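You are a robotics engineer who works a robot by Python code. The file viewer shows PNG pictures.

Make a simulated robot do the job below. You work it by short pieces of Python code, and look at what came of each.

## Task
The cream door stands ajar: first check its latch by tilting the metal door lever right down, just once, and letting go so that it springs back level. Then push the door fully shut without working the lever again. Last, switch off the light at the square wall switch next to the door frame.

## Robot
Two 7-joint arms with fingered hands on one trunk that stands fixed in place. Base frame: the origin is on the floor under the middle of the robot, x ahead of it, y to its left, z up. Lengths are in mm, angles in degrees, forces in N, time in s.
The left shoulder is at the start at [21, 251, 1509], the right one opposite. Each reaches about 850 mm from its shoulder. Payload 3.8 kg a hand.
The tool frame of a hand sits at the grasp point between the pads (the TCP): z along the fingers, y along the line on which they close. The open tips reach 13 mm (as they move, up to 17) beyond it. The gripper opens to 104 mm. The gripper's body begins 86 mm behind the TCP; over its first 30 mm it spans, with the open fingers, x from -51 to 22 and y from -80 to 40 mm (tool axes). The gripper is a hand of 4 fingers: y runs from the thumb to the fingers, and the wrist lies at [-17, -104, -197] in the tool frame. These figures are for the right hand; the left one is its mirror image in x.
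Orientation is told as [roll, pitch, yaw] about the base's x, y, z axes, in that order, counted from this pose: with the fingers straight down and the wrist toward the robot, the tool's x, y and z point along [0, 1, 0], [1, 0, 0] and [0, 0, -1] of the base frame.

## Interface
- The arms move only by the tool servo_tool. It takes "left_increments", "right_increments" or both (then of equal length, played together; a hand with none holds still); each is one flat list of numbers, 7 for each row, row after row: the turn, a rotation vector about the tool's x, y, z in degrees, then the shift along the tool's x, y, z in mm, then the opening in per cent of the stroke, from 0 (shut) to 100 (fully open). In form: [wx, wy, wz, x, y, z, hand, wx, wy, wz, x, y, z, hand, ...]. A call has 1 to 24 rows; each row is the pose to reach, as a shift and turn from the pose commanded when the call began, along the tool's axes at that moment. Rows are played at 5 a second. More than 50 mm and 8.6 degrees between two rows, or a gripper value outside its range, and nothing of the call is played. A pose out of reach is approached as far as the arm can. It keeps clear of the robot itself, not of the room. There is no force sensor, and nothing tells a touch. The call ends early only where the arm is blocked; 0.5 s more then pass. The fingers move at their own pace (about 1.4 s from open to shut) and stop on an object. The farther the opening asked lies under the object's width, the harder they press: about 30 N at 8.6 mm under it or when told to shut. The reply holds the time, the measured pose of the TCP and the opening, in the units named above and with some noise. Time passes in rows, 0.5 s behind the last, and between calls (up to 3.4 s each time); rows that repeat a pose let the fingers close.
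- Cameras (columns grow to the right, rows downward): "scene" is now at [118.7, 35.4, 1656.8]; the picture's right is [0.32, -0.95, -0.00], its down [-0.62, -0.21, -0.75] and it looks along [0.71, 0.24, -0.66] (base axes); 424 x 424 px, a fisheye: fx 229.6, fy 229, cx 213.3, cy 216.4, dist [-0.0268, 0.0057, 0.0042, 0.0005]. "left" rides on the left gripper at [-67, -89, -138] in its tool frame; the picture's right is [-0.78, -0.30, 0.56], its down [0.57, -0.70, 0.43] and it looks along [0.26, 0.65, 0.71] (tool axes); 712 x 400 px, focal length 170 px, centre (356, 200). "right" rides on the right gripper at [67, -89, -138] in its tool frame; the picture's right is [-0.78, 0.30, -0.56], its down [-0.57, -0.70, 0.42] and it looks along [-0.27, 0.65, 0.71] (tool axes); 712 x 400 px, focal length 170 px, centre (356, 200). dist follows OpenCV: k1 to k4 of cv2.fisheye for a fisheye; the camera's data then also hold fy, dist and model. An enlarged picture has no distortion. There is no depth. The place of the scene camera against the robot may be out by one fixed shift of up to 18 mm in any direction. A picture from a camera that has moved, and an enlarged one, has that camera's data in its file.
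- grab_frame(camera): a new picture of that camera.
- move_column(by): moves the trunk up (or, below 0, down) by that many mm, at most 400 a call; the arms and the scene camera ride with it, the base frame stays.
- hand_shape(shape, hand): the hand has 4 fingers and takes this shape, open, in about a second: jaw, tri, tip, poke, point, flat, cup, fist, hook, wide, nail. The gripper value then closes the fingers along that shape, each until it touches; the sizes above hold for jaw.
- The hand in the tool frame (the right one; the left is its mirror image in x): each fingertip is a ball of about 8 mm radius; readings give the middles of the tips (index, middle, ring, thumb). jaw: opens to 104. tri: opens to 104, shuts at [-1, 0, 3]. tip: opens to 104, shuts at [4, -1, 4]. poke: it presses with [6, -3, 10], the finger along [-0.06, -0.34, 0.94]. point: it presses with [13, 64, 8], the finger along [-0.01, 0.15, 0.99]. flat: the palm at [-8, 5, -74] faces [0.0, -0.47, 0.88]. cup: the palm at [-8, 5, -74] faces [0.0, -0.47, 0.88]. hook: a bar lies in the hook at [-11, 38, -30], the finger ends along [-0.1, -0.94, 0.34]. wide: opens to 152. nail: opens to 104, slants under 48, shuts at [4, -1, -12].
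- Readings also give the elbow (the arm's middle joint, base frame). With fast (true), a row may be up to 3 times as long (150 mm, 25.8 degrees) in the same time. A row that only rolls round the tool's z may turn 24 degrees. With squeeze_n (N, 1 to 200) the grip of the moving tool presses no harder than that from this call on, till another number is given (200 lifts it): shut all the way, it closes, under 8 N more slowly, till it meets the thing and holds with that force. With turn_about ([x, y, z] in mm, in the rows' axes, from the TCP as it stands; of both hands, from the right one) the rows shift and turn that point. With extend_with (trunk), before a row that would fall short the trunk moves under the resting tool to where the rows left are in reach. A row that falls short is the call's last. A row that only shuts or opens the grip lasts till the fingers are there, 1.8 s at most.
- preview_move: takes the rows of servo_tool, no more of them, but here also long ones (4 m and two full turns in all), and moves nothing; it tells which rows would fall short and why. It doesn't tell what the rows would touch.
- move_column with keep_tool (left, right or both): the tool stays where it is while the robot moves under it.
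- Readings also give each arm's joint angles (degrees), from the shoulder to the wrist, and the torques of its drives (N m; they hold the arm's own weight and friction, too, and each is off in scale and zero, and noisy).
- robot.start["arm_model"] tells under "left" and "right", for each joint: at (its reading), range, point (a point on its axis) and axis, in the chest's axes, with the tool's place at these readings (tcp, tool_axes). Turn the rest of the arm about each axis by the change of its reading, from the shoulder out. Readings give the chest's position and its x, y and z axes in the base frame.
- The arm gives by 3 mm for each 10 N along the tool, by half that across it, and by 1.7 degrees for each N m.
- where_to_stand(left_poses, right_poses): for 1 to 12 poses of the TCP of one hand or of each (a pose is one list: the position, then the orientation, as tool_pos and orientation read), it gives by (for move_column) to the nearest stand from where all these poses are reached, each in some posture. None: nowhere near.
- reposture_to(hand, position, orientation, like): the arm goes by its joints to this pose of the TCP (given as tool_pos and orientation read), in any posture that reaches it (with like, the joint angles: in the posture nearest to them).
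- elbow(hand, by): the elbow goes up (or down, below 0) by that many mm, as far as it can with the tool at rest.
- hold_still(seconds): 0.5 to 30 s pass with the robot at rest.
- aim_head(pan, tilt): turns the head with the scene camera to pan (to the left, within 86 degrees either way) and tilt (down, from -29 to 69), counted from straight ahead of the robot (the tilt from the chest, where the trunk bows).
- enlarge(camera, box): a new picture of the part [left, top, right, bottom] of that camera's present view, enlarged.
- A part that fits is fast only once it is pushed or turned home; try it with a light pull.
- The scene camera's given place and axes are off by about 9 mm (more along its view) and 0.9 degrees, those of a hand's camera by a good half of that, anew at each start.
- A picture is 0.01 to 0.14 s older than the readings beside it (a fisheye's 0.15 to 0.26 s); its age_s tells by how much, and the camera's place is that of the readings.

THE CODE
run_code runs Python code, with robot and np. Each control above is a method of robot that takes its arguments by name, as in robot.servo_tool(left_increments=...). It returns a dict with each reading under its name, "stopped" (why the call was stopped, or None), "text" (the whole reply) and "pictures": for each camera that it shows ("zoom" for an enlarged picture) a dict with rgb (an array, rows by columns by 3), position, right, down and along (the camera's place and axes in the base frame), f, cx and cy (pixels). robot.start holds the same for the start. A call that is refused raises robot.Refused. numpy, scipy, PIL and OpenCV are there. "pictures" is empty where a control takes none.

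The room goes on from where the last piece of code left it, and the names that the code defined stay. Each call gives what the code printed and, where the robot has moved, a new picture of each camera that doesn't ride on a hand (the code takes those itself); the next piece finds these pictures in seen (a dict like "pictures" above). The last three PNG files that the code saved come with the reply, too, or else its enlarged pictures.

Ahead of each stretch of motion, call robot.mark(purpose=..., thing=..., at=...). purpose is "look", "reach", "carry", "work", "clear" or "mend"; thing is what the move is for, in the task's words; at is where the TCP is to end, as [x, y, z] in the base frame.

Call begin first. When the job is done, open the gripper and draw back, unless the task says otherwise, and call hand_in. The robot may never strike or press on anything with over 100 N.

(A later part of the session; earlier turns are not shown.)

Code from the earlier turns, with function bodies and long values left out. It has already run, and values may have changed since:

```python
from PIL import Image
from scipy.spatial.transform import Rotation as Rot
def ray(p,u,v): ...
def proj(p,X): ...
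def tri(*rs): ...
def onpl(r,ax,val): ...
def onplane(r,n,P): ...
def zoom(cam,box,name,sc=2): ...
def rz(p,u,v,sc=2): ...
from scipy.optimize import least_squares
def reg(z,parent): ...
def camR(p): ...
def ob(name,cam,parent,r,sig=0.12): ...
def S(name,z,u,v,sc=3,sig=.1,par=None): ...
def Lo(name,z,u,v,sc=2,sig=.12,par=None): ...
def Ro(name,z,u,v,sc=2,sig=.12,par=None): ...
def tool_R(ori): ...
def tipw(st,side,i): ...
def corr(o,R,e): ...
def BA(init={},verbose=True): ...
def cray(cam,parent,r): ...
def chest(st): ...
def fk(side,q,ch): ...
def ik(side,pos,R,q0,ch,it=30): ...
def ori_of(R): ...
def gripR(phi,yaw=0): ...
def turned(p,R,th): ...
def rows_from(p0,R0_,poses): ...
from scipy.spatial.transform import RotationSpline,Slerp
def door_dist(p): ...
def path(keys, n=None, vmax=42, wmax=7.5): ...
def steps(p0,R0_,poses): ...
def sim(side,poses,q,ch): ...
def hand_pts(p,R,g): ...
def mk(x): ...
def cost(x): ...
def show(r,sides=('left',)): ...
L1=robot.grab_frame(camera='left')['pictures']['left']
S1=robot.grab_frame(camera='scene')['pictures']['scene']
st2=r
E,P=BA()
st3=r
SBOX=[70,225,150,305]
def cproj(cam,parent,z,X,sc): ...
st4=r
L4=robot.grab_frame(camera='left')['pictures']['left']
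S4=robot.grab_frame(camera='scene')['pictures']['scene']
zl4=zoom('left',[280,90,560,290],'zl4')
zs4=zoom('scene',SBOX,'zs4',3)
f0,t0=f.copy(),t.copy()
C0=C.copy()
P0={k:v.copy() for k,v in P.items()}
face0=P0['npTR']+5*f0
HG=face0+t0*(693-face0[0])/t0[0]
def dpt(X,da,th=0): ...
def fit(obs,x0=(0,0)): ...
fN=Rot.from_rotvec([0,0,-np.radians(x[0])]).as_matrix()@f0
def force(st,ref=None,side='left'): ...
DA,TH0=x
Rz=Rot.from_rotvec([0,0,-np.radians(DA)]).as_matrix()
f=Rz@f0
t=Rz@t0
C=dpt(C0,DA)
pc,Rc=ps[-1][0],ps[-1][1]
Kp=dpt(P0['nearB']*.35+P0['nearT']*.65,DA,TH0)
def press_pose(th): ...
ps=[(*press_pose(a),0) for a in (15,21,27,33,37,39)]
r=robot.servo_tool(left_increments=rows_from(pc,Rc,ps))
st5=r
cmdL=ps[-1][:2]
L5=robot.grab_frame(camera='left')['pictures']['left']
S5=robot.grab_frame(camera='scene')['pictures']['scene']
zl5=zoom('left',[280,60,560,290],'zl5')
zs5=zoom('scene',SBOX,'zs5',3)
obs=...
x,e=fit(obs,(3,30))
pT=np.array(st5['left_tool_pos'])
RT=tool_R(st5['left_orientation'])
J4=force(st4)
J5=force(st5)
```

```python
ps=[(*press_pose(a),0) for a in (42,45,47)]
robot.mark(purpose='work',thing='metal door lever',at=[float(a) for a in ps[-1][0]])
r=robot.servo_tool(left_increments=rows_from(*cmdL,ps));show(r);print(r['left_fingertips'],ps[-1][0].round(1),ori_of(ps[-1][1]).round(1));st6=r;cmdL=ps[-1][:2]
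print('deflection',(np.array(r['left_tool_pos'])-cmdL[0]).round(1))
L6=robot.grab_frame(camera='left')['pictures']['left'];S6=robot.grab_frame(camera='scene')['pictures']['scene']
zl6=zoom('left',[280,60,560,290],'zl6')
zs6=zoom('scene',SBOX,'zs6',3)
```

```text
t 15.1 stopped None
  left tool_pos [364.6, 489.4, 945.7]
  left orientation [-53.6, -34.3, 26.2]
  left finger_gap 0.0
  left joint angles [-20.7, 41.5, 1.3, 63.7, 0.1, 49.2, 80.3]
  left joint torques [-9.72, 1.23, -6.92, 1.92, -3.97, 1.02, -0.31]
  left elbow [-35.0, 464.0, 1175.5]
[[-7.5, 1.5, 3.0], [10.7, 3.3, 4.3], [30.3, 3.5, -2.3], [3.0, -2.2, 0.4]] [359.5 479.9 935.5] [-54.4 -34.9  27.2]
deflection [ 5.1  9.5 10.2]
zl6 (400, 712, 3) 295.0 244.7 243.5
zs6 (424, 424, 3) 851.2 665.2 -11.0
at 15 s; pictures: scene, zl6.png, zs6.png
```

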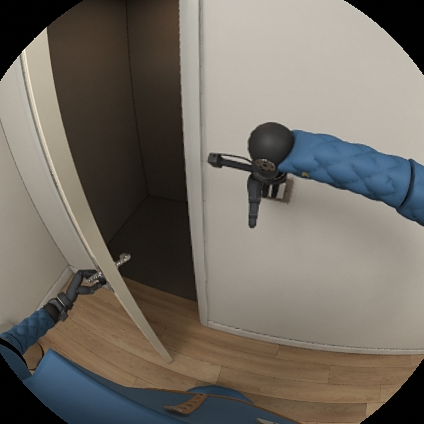

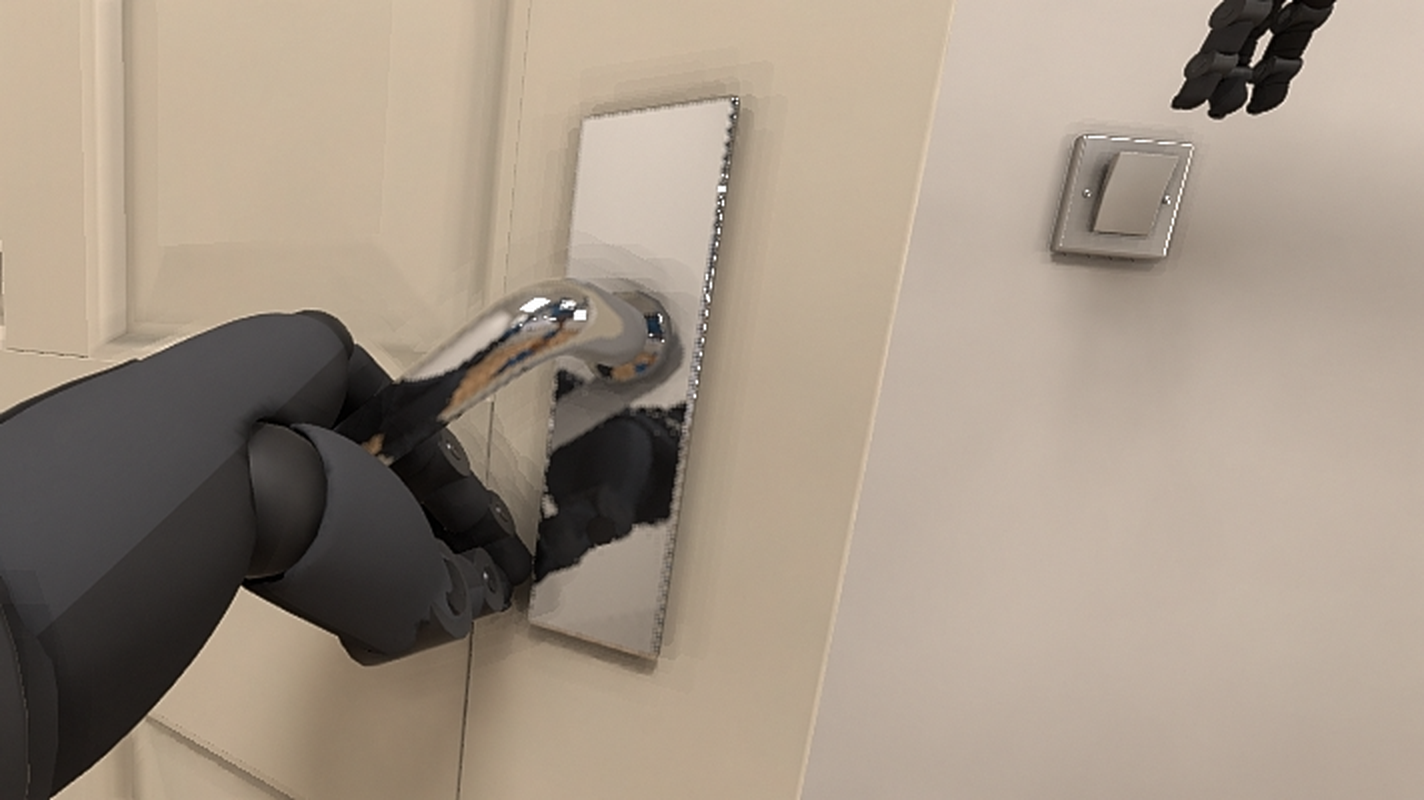

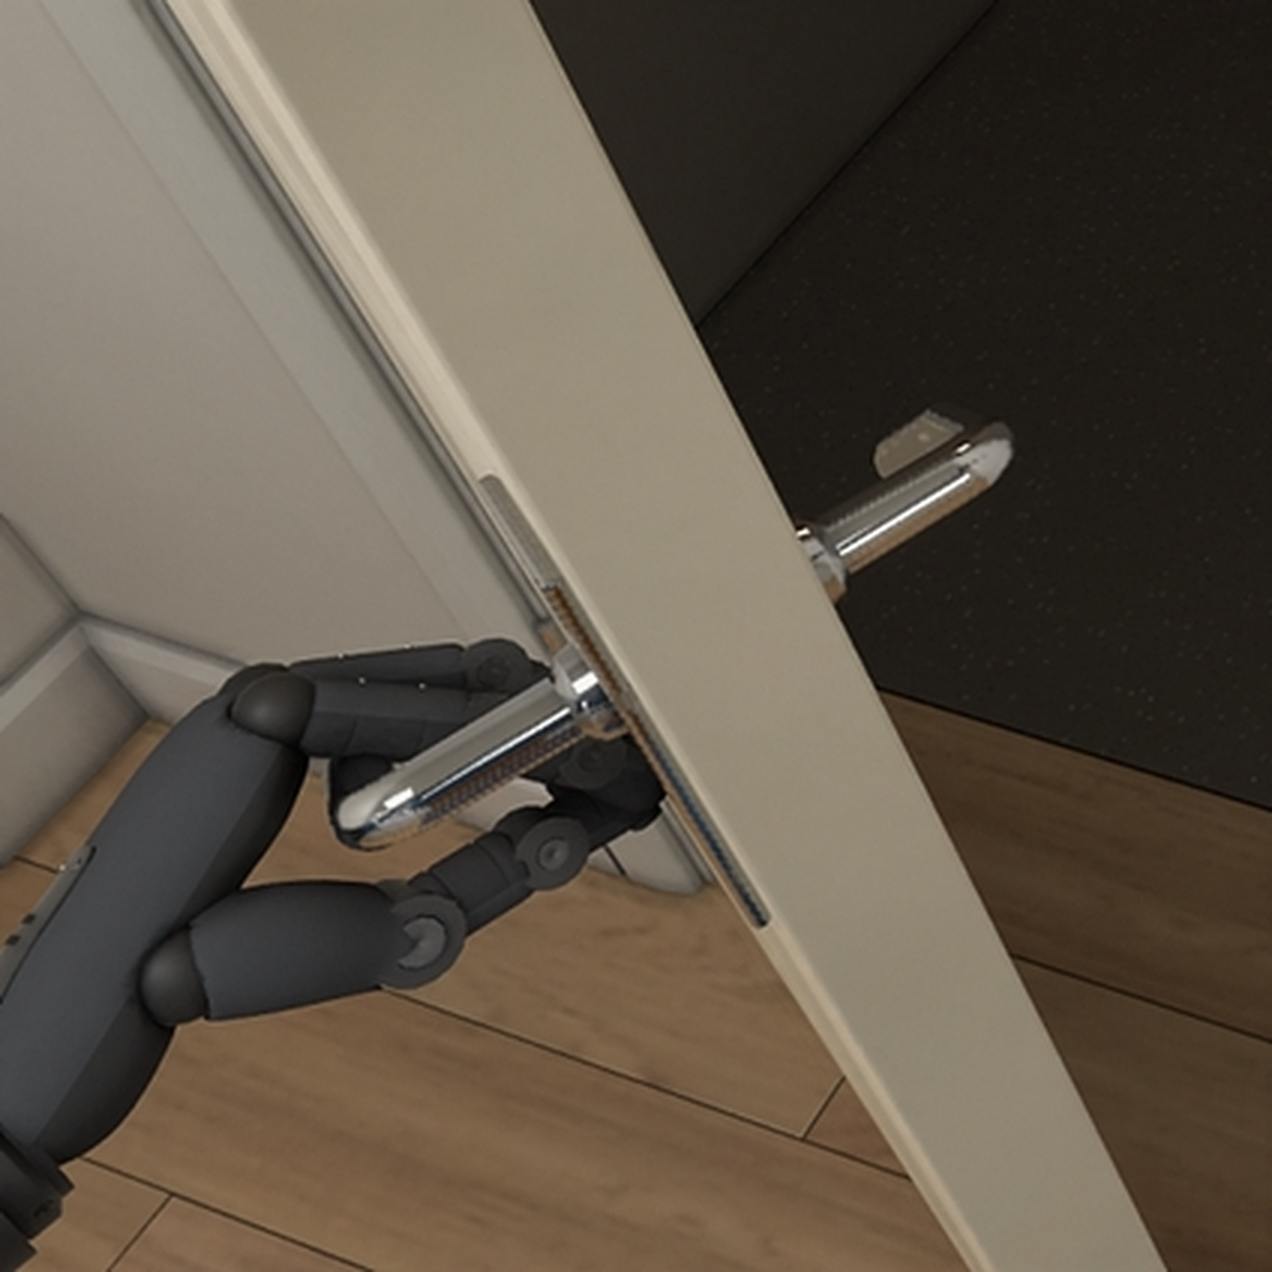

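```python
DA=3.2
Rz=Rot.from_rotvec([0,0,-np.radians(DA)]).as_matrix();f=Rz@f0;t=Rz@t0;C=dpt(C0,DA)
pc,Rc=cmdL
def barpt(th): return dpt(P0['nearB'],DA,th)
print('bar in commanded tool',Rc.T@(barpt(40)-pc))
Rend=Rot.from_rotvec(-f*np.radians(4)).as_matrix()@gripR(62,8)
sl=Slerp([0,1],Rot.from_matrix([Rc,Rend]))
plan=[(40,.08,(-3,11,-56),4),(31,.24,(-3,10,-51),18),(20,.41,(-3,8,-44),32),(9,.58,(-3,5,-36),46),(0,.75,(-3,2,-26),60),(0,.89,(-3,0,-8),66),(0,.97,(-3,-1,16),66),(0,1,(-3,-3,38),66),(0,1,(-3,-6,50),66)]
ps=[]
for th,s_,bt,g in plan:
    R=sl(s_).as_matrix();p=barpt(th)-R@np.array(bt);ps.append((p,R,g))
    h=8+g*.52
    print(p.round(),'tip to face',round((dpt(face0,DA)-(p+R@[-8,h,4]))@f),'lever tip in tool',(R.T@(dpt(P0['nearT'],DA,th)-p)).round())
print(steps(pc,Rc,ps));pv=robot.preview_move(left_increments=rows_from(pc,Rc,ps))['text'];print(pv)
assert 'every row' in pv
robot.mark(purpose='clear',thing='metal door lever',at=[float(a) for a in ps[-1][0]])
r=robot.servo_tool(left_increments=rows_from(pc,Rc,ps));show(r);print(ps[-1][0].round(1),ori_of(ps[-1][1]).round(1));st7=r;cmdL=ps[-1][:2]
L7=robot.grab_frame(camera='left')['pictures']['left'];S7=robot.grab_frame(camera='scene')['pictures']['scene']
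zl7=zoom('left',[280,90,560,290],'zl7')
zs7=zoom('scene',SBOX,'zs7',3)
```

```text
bar in commanded tool [ -2.49648089  27.14682883 -64.75827723]
[366. 493. 948.] tip to face 7 lever tip in tool [ 48.  12. -37.]
[368. 504. 958.] tip to face 7 lever tip in tool [ 49.  12. -34.]
[368. 515. 974.] tip to face 9 lever tip in tool [ 50.  13. -29.]
[367. 523. 992.] tip to face 11 lever tip in tool [ 50.  13. -24.]
[ 362.  529. 1010.] tip to face 14 lever tip in tool [ 50.  11. -15.]
[ 349.  536. 1021.] tip to face 28 lever tip in tool [50.  3.  5.]
[ 330.  544. 1033.] tip to face 48 lever tip in tool [50. -1. 30.]
[ 313.  550. 1045.] tip to face 67 lever tip in tool [50. -4. 53.]
[ 304.  554. 1054.] tip to face 76 lever tip in tool [50. -7. 65.]
(np.float64(24.095848683954717), np.float64(7.343443639402487))
every row is in reach
left fingertips at the last pose, as now bent (base frame): [[305.0, 547.0, 1054.0], [313.0, 563.0, 1056.0], [315.0, 582.0, 1058.0], [304.0, 558.0, 1052.0]]
t 18.0 stopped None
  left tool_pos [303.6, 553.1, 1055.3]
  left orientation [-0.5, -61.7, -20.7]
  left finger_gap 68.7
  left joint angles [-37.4, 44.2, 24.2, 72.1, -3.3, 65.9, 51.9]
  left joint torques [-0.14, 10.99, 5.0, 3.12, 1.19, 1.1, 0.06]
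  left elbow [-93.4, 485.5, 1216.6]
[ 304.1  553.7 1053.8] [ -0.5 -61.7 -20.4]
zl7 (400, 712, 3) 339.3 228.0 220.0
zs7 (424, 424, 3) 851.2 665.2 -11.0
at 18 s; pictures: scene, zl7.png, zs7.png
```

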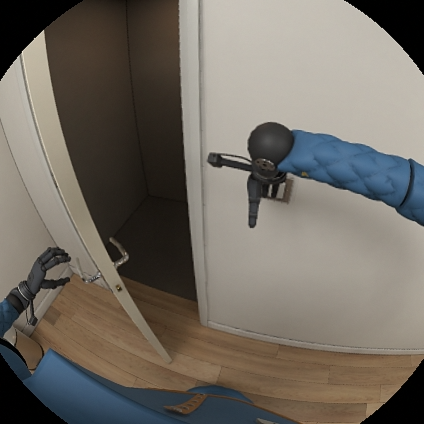

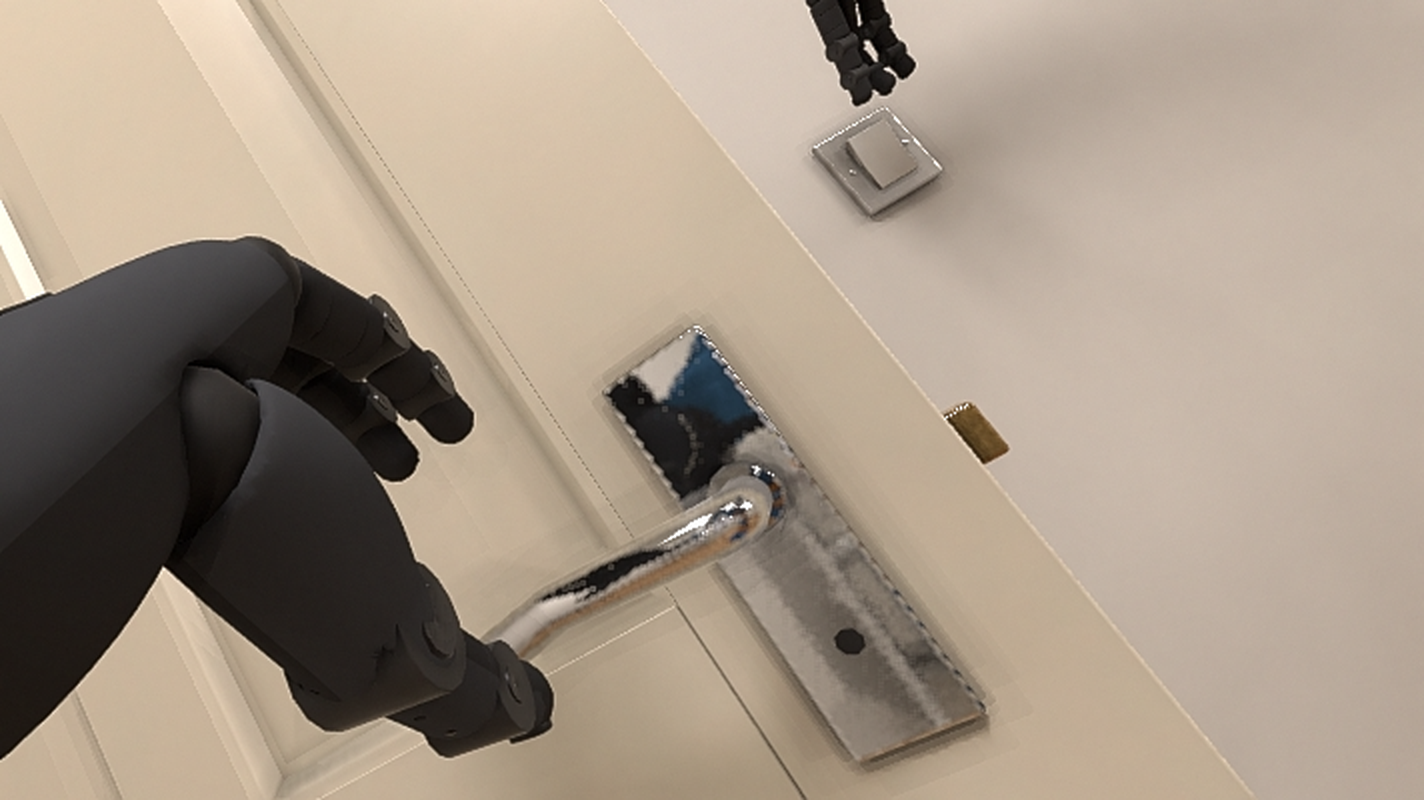

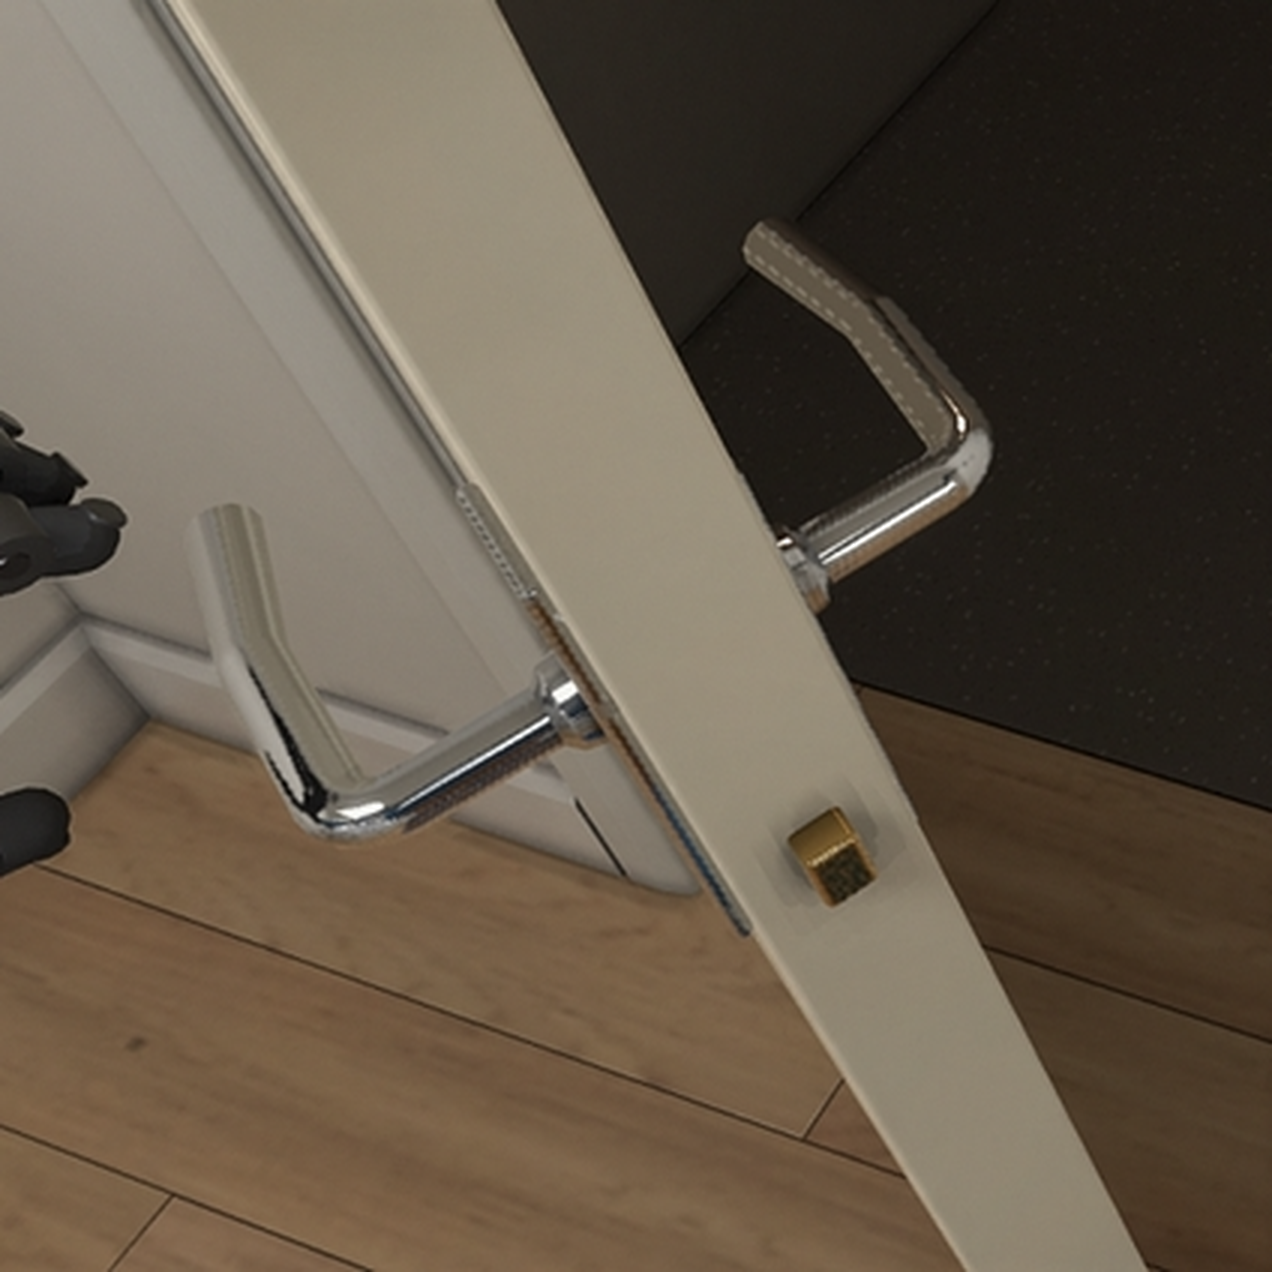

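```python
obs=[(n,0,cray('l',L7,rz(zl7,*l))) for n,l in [('npTR',(697,328)),('npTL',(606,392)),('npBR',(985,713)),('npBL',(860,761)),('key',(849,641))]]
obs+=[(n,lev,cray('s',S7,rz(zs7,*l,3))) for n,lev,l in [('npTR',0,(528,597)),('npBR',0,(744,933)),('farB',1,(868,312)),('farT',1,(755,242)),('nearB',1,(252,652)),('nearT',1,(222,520))]]
x,e=fit(obs,(3,0));print(x,e);DA=x[0]
print('hinge rays',tri(cray('s',S1,ray(S1,66/3,190/3)),(np.array([HG[0],HG[1],0.]),np.array([0,0,1.]))),tri(cray('l',L1,ray(L1,530/2,728/2)),(np.array([HG[0],HG[1],0.]),np.array([0,0,1.]))))
def setdoor(da):
    global f,t,C
    Rz=Rot.from_rotvec([0,0,-np.radians(da)]).as_matrix();f=Rz@f0;t=Rz@t0;C=dpt(C0,da)
setdoor(0)
PHI=72
Rp0=gripR(PHI,0)
onface=C0+f0*((face0-C0)@f0);print('lever standoff',(face0-C0)@f0)
Pp0=onface-12*t0;Pp0[2]=1165;Pp0=Pp0-14*f0
def push_pose(da,gap=0):
    Rz=Rot.from_rotvec([0,0,-np.radians(da)]).as_matrix();return dpt(Pp0-gap*f0,da),Rz@Rp0
setdoor(DA)
pc,Rc=cmdL
pe,Re=push_pose(DA,10)
ps1=path([(pc,Rc,66),((pc+pe)/2-14*f+[0,0,12],Slerp([0,1],Rot.from_matrix([Rc,Re]))(.55).as_matrix(),22),(pe,Re,0)],n=6)
ch7=chest(st7);q=st7['left_joint angles']
DN=dpt(onface-60*t0,DA);DN[2]=0
q=sim('left',ps1,q,ch7);print(steps(pc,Rc,ps1))
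allp=[(*push_pose(a),0) for a in np.linspace(DA,-25.5,6)]
q=sim('left',allp,q,ch7)
print(robot.preview_move(left_increments=rows_from(pc,Rc,ps1+allp))['text'])
```

```text
[ 3.52606073 -0.21463847] [0.6 1.  0.8 0.7 0.6 1.1 0.6 0.7 3.3 1.  0.8]
hinge rays (array([ 690. , 1075.8, 1781. ]), [3.4, 3.4]) (array([ 690.6, 1076.5, 1049.6]), [3.3, 3.3])
lever standoff 57.07611323995596
[ 303.  547. 1067.] [-39.  44.  25.  75.  -3.  65.  52.] e0.2 elb [ -97.  485. 1219.] wr [ 103.  644. 1064.] hand 56 fore 317
[ 303.  533. 1092.] [-42.  44.  28.  81.  -2.  64.  53.] e0.0 elb [-109.  484. 1226.] wr [ 105.  635. 1081.] hand 55 fore 311
[ 306.  513. 1120.] [-44.  43.  30.  87.  -1.  62.  54.] e0.0 elb [-118.  483. 1231.] wr [ 112.  621. 1099.] hand 49 fore 297
[ 316.  488. 1142.] [-45.  42.  31.  93.  -0.  59.  54.] e0.0 elb [-121.  481. 1231.] wr [ 126.  602. 1114.] hand 33 fore 276
[ 328.  467. 1158.] [-44.  42.  30.  97.  -0.  56.  54.] e0.0 elb [-119.  479. 1227.] wr [ 141.  584. 1122.] hand 15 fore 255
[ 334.  456. 1165.] [-43.  42.  29.  99.  -0.  55.  54.] e0.0 elb [-117.  479. 1225.] wr [ 149.  574. 1126.] hand 5 fore 243
(np.float64(34.726935593436366), np.float64(3.022462687954566))
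[ 343.  451. 1165.] [-42.  42.  28.  99.  -0.  54.  53.] e0.1 elb [-111.  479. 1222.] wr [ 157.  570. 1126.] hand 0 fore 233
[ 407.  419. 1165.] [-30.  40.  20. 103.  -2.  39.  49.] e0.0 elb [ -77.  467. 1188.] wr [ 211.  518. 1126.] hand 0 fore 161
[ 475.  393. 1165.] [-17.  36.  11. 102.  -4.  27.  44.] e0.0 elb [ -26.  446. 1155.] wr [ 270.  472. 1126.] hand 0 fore 88
[ 545.  375. 1165.] [-3. 30.  5. 97. -7. 18. 39.] e0.0 elb [  35.  414. 1129.] wr [ 333.  432. 1126.] hand 55 fore 14
[ 617.  363. 1165.] [ 10.  22.   2.  86. -10.  15.  33.] e0.0 elb [ 102.  373. 1120.] wr [ 400.  399. 1126.] hand 122 fore 0
[ 689.  359. 1165.] [ 24.  13.   4.  70. -14.  16.  26.] e0.0 elb [ 174.  327. 1133.] wr [ 470.  373. 1126.] hand 187 fore 27
every row is in reach
left fingertips at the last pose, as now bent (base frame): [[706.0, 349.0, 1204.0], [705.0, 371.0, 1205.0], [701.0, 393.0, 1206.0], [678.0, 361.0, 1124.0]]
at 18 s; pictures: scene
```

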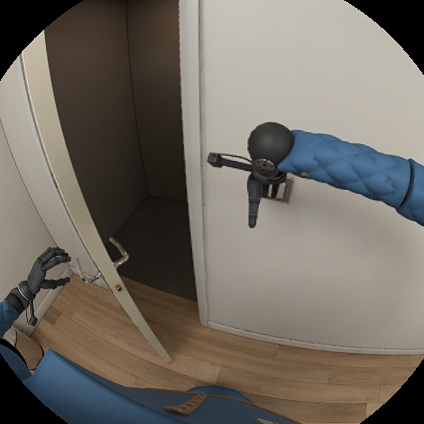

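```python
robot.mark(purpose='reach',thing='cream door',at=[float(a) for a in pe])
r=robot.servo_tool(left_increments=rows_from(pc,Rc,ps1));show(r)
assert r['stopped'] is None
cmdL=ps1[-1][:2]
w=np.array([.35,.45,.7,.9,1,1,1,1,1,1,1,1,.95,.8,.6,.4,.2]);a0=DA+10/715*57.3
angs=a0+(-22.2-a0)*np.cumsum(w)/w.sum()
ps=[(*push_pose(a),0) for a in angs];print(steps(*cmdL,ps))
robot.mark(purpose='work',thing='cream door',at=[float(a) for a in push_pose(-25)[0]])
r=robot.servo_tool(left_increments=rows_from(*cmdL,ps));show(r);print(r['left_fingertips'],ps[-1][0].round(1),ori_of(ps[-1][1]).round(1));st8=r;cmdL=ps[-1][:2]
L8=robot.grab_frame(camera='left')['pictures']['left'];S8=robot.grab_frame(camera='scene')['pictures']['scene'];R8=robot.grab_frame(camera='right')['pictures']['right']
Image.fromarray(L8['rgb']).resize((1424,800),Image.LANCZOS).save('L8.png')
Image.fromarray(R8['rgb']).resize((1424,800),Image.LANCZOS).save('R8.png')
zs8=zoom('scene',[140,140,250,250],'zs8',3)
```

```text
t 19.7 stopped None
  left tool_pos [333.3, 455.2, 1164.4]
  left orientation [0.3, -72.0, -28.5]
  left finger_gap 5.5
  left joint angles [-43.8, 41.8, 29.8, 99.7, 0.0, 55.5, 53.5]
  left joint torques [-0.66, 8.37, 5.54, 4.18, 1.14, 1.05, 0.09]
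  left elbow [-120.0, 477.9, 1227.0]
(np.float64(24.790918888180745), np.float64(1.9870756056570569))
t 23.5 stopped None
  left tool_pos [647.3, 362.5, 1165.9]
  left orientation [0.3, -72.0, -2.9]
  left finger_gap 0.1
  left joint angles [15.1, 18.9, 1.7, 81.4, -10.7, 14.1, 30.1]
  left joint torques [14.66, 6.12, 2.13, 7.79, 0.41, 1.27, 0.16]
  left elbow [129.3, 354.6, 1124.2]
[[-6.5, 2.8, 4.0], [10.9, 2.6, 3.5], [29.4, 3.9, 0.1], [2.5, -1.8, 1.1]] [ 647.8  360.7 1165. ] [ -0.  -72.   -2.5]
zs8 (424, 424, 3) 821.8 285.0 297.3
at 24 s; pictures: scene, L8.png, R8.png, zs8.png
```

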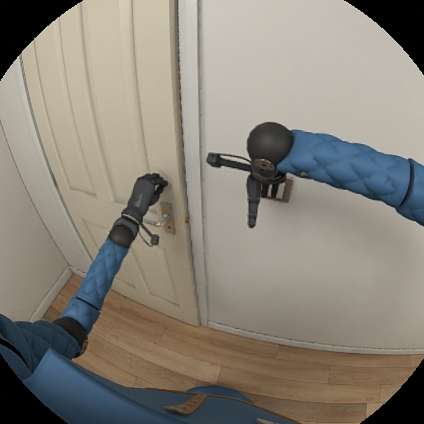

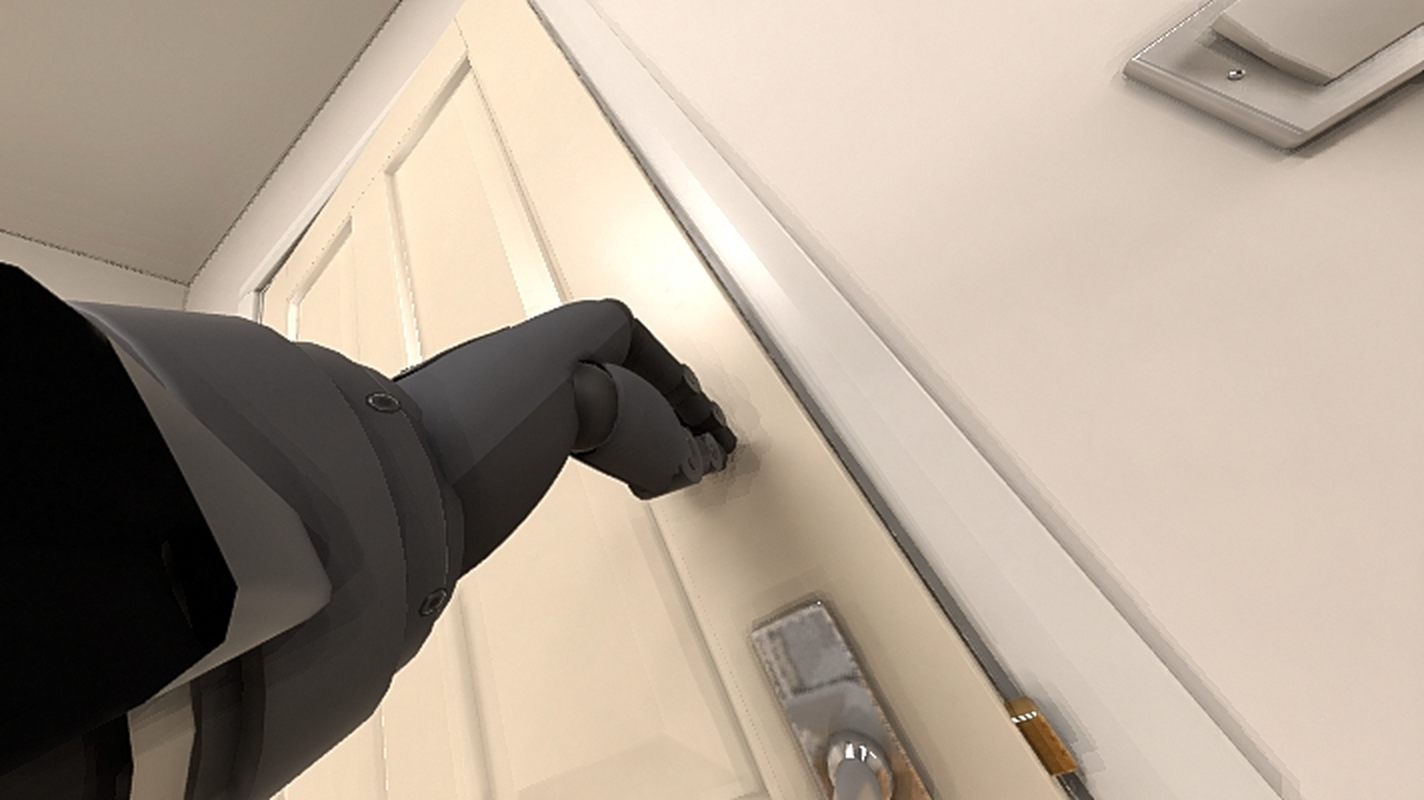

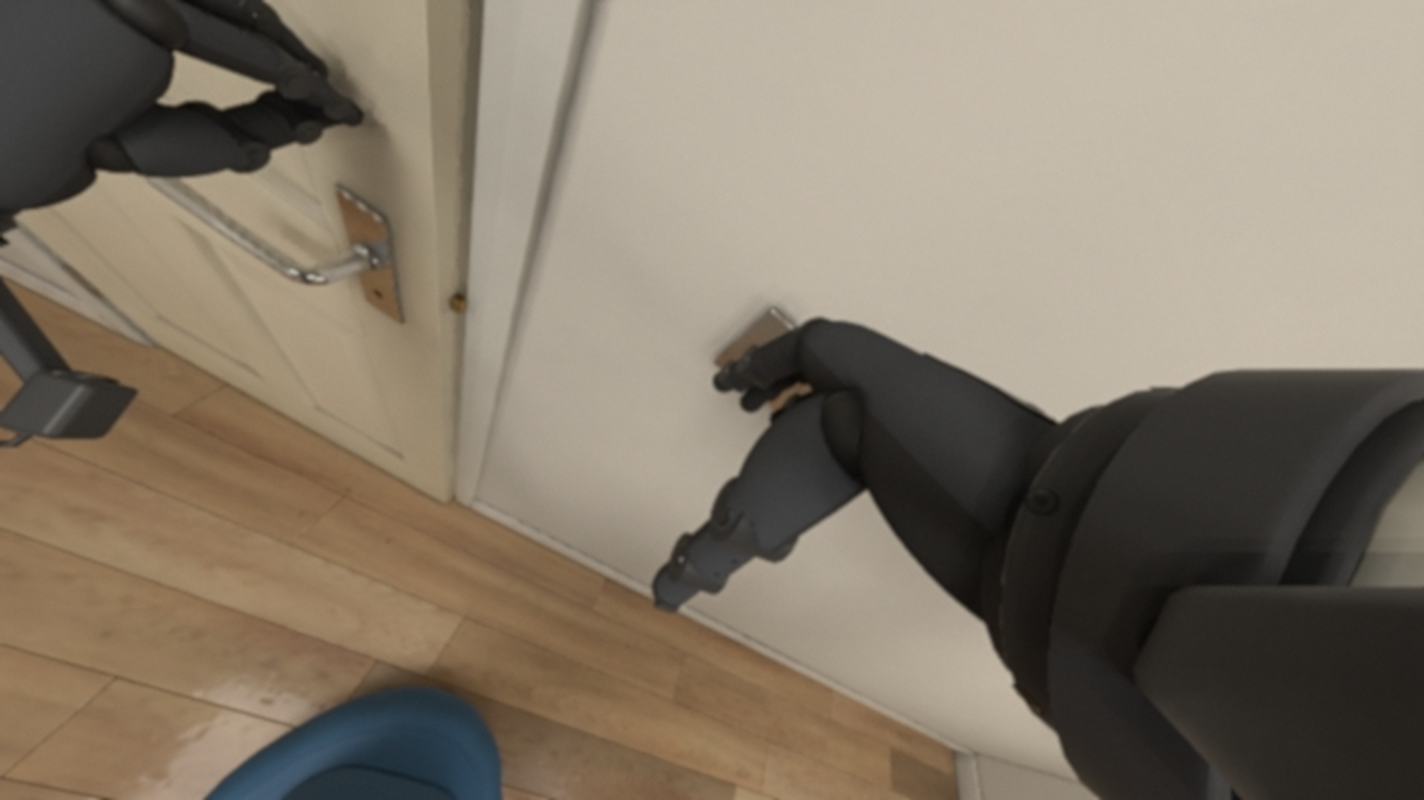

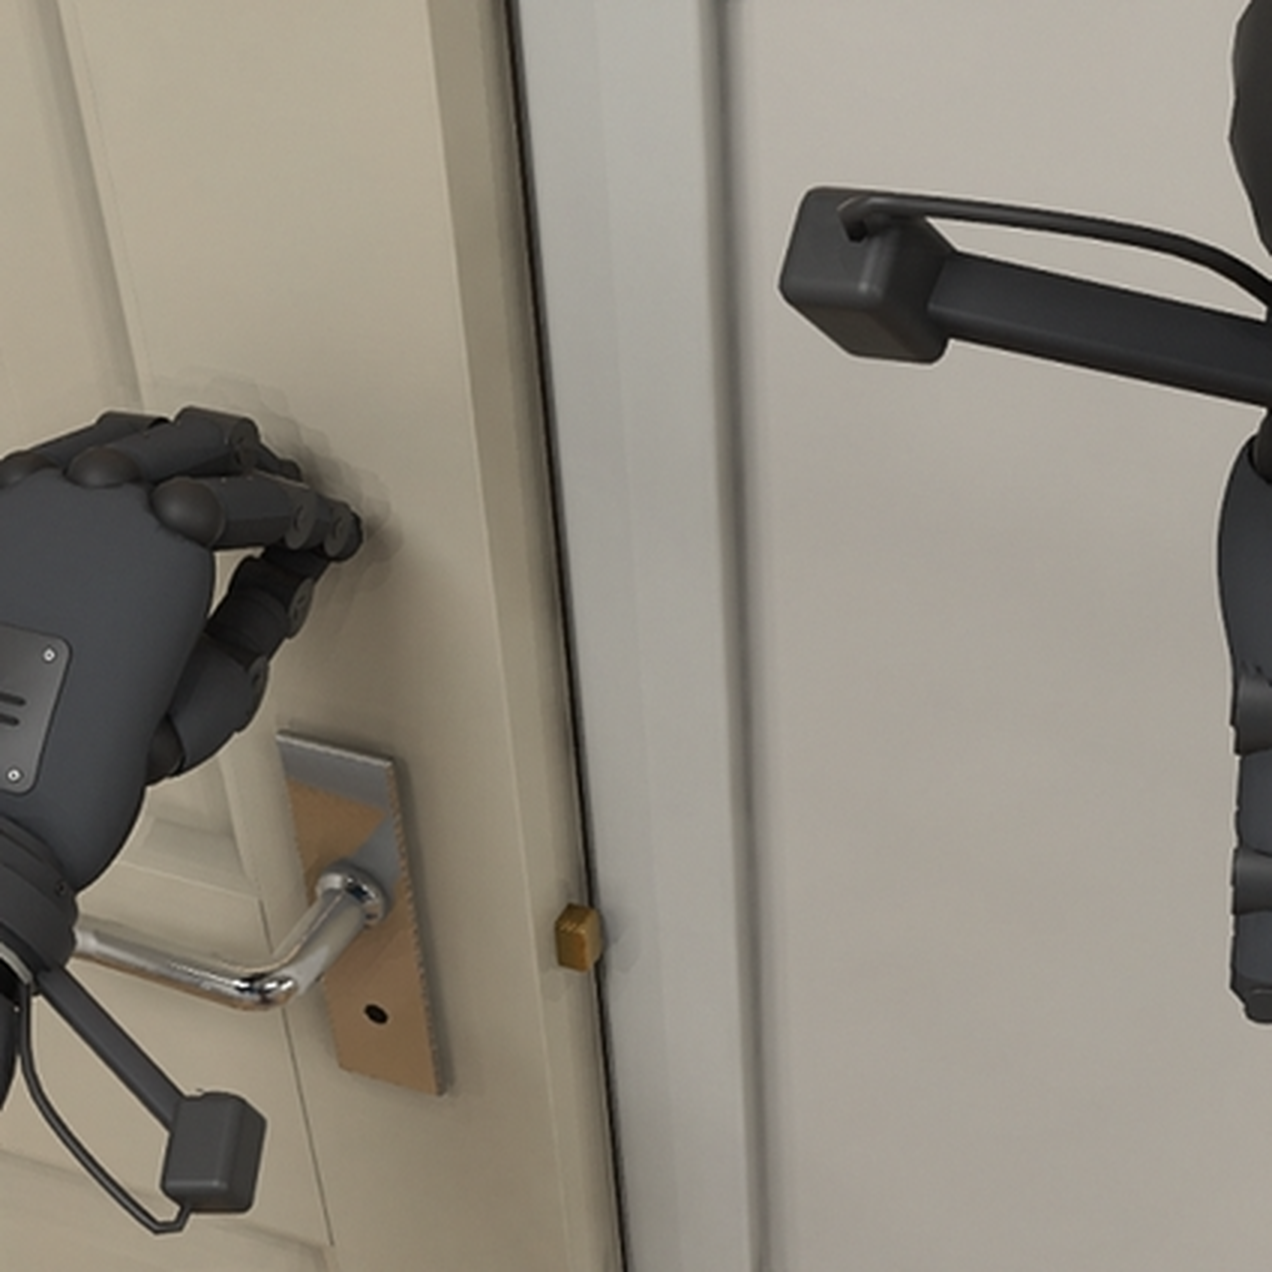

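```python
def vline(rs):
    A=[];b=[]
    for o,d in rs:
        n=np.array([-d[1],d[0]]);n/=np.linalg.norm(n);A.append(n);b.append(n@o[:2])
    A=np.array(A);b=np.array(b);X=np.linalg.lstsq(A,b,rcond=None)[0];return X.round(1),(A@X-b).round(1)
zl8=zoom('left',[400,200,660,400],'zl8');zr8=zoom('right',[150,60,330,200],'zr8')
print('door edge',vline([cray('l',L8,rz(L8,900,550)),cray('l',L8,rz(L8,700,257)),cray('s',S8,rz(zs8,462,340,3)),cray('s',S8,rz(zs8,522,800,3)),cray('r',R8,rz(R8,430,60)),cray('r',R8,rz(R8,440,300))]))
print('frame inner',vline([cray('l',L8,rz(L8,912,543)),cray('s',S8,rz(zs8,548,340,3)),cray('s',S8,rz(zs8,592,800,3)),cray('r',R8,rz(R8,481,60)),cray('r',R8,rz(R8,467,300))]))
print('frame outer',vline([cray('l',L8,rz(L8,1040,520)),cray('s',S8,rz(zs8,722,340,3)),cray('s',S8,rz(zs8,745,800,3)),cray('r',R8,rz(R8,577,60)),cray('r',R8,rz(R8,520,300))]))
obs=[(n,0,cray('s',S8,rz(zs8,*l,3))) for n,l in [('npTR',(390,767)),('npTL',(279,738)),('npBR',(440,1094)),('key',(376,1014))]]+[(n,0,cray('l',L8,rz(L8,*l))) for n,l in [('npTR',(820,602)),('npTL',(752,633))]]
print(fit(obs,(-22,0)))
```

```text
zl8 (400, 712, 3) 339.3 8.0 0.0
zr8 (400, 712, 3) 484.7 687.4 400.0
door edge (array([664.8, 309.7]), array([ 1.1,  0.2, -2.9, -0.7,  0.9,  1.6]))
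frame inner (array([694.3, 301.7]), array([-0.2, -0.1,  0.8, -0. , -0.5]))
frame outer (array([693.9, 248.2]), array([ 0.1, -1.4,  0.4,  0.9,  0. ]))
(array([-22.46103156,   0.        ]), array([2. , 1.6, 0.3, 0.3, 1.9, 2.3]))
at 24 s; pictures: zl8.png, zr8.png
```

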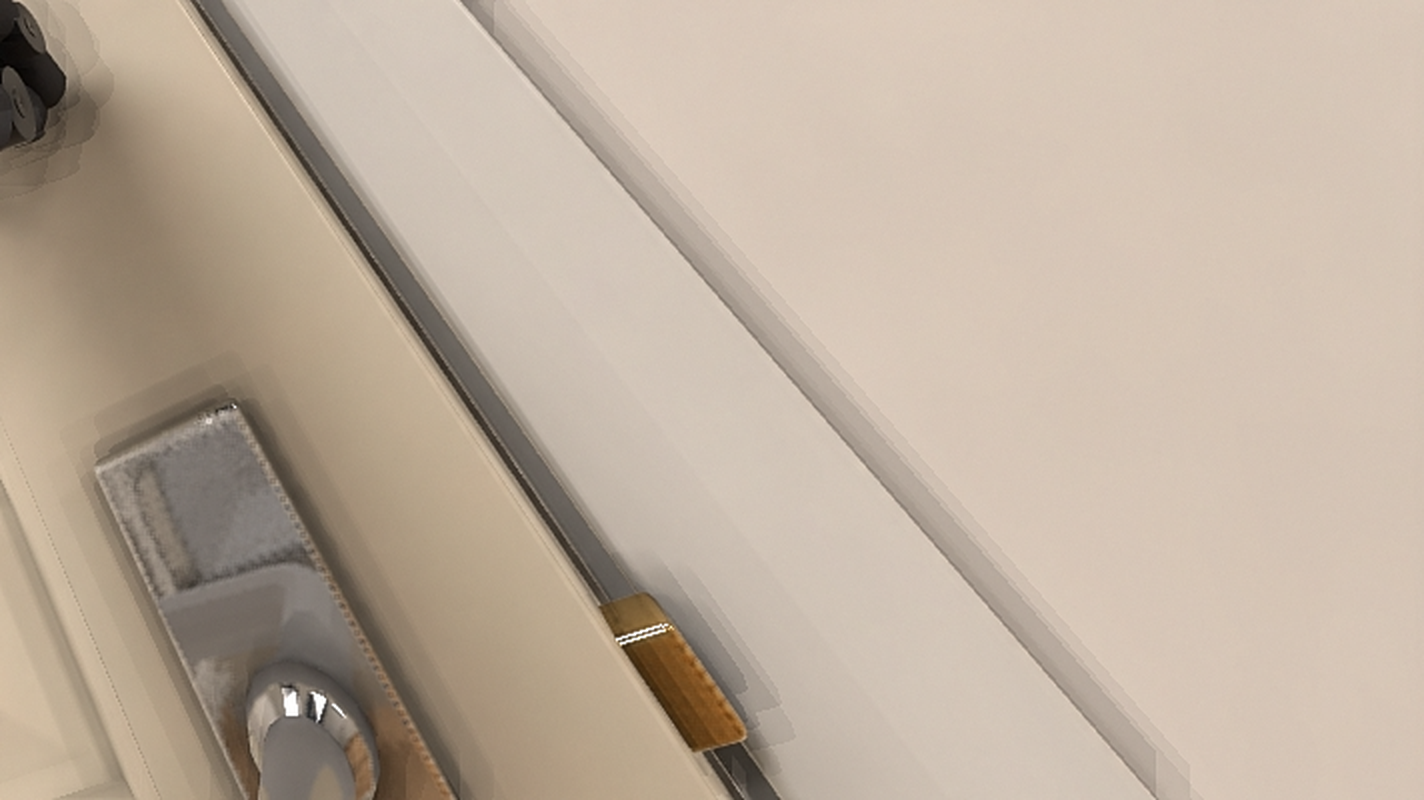

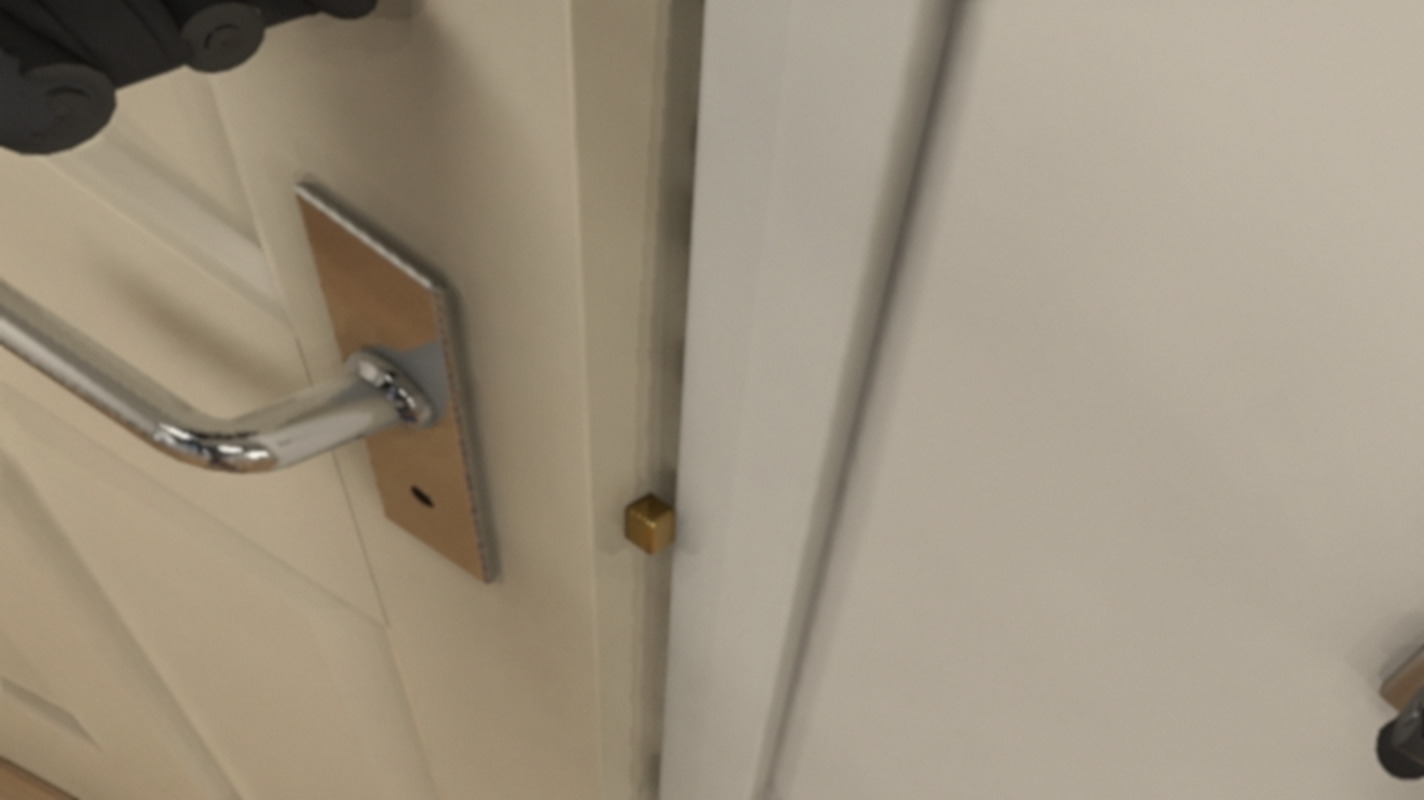

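```python
w=np.array([.5,1,1,1,1,.8,.6,.3]);angs=-22.2-38/715*57.3*np.cumsum(w)/w.sum()
ps=[(*push_pose(a),0) for a in angs]
robot.mark(purpose='work',thing='cream door',at=[float(a) for a in ps[-1][0]])
r=robot.servo_tool(left_increments=rows_from(*cmdL,ps));show(r);print(r['left_fingertips'],ps[-1][0].round(1),ori_of(ps[-1][1]).round(1));st9=r;cmdL=ps[-1][:2];AN=angs[-1]
L9=robot.grab_frame(camera='left')['pictures']['left'];S9=robot.grab_frame(camera='scene')['pictures']['scene'];R9=robot.grab_frame(camera='right')['pictures']['right']
zl9=zoom('left',[340,200,600,400],'zl9');zr9=zoom('right',[150,60,330,200],'zr9')
zs9=zoom('scene',[140,140,250,250],'zs9',3)
```

```text
t 25.3 stopped None
  left tool_pos [676.3, 359.1, 1168.0]
  left orientation [0.1, -72.5, 0.1]
  left finger_gap 0.1
  left joint angles [21.2, 14.6, 2.9, 73.9, -12.2, 15.2, 26.3]
  left joint torques [21.93, 2.77, 0.37, 5.22, -0.18, -0.9, -0.21]
  left elbow [162.4, 334.5, 1127.9]
[[-6.8, 0.4, 1.2], [10.9, 2.6, 3.5], [29.4, 3.9, 0.1], [3.5, -3.0, 1.0]] [ 685.8  359.4 1165. ] [  0.  -72.    0.5]
zl9 (400, 712, 3) 339.3 128.0 0.0
zr9 (400, 712, 3) 484.7 687.4 400.0
zs9 (424, 424, 3) 821.8 285.0 297.3
at 25 s; pictures: scene, zl9.png, zr9.png, zs9.png
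```

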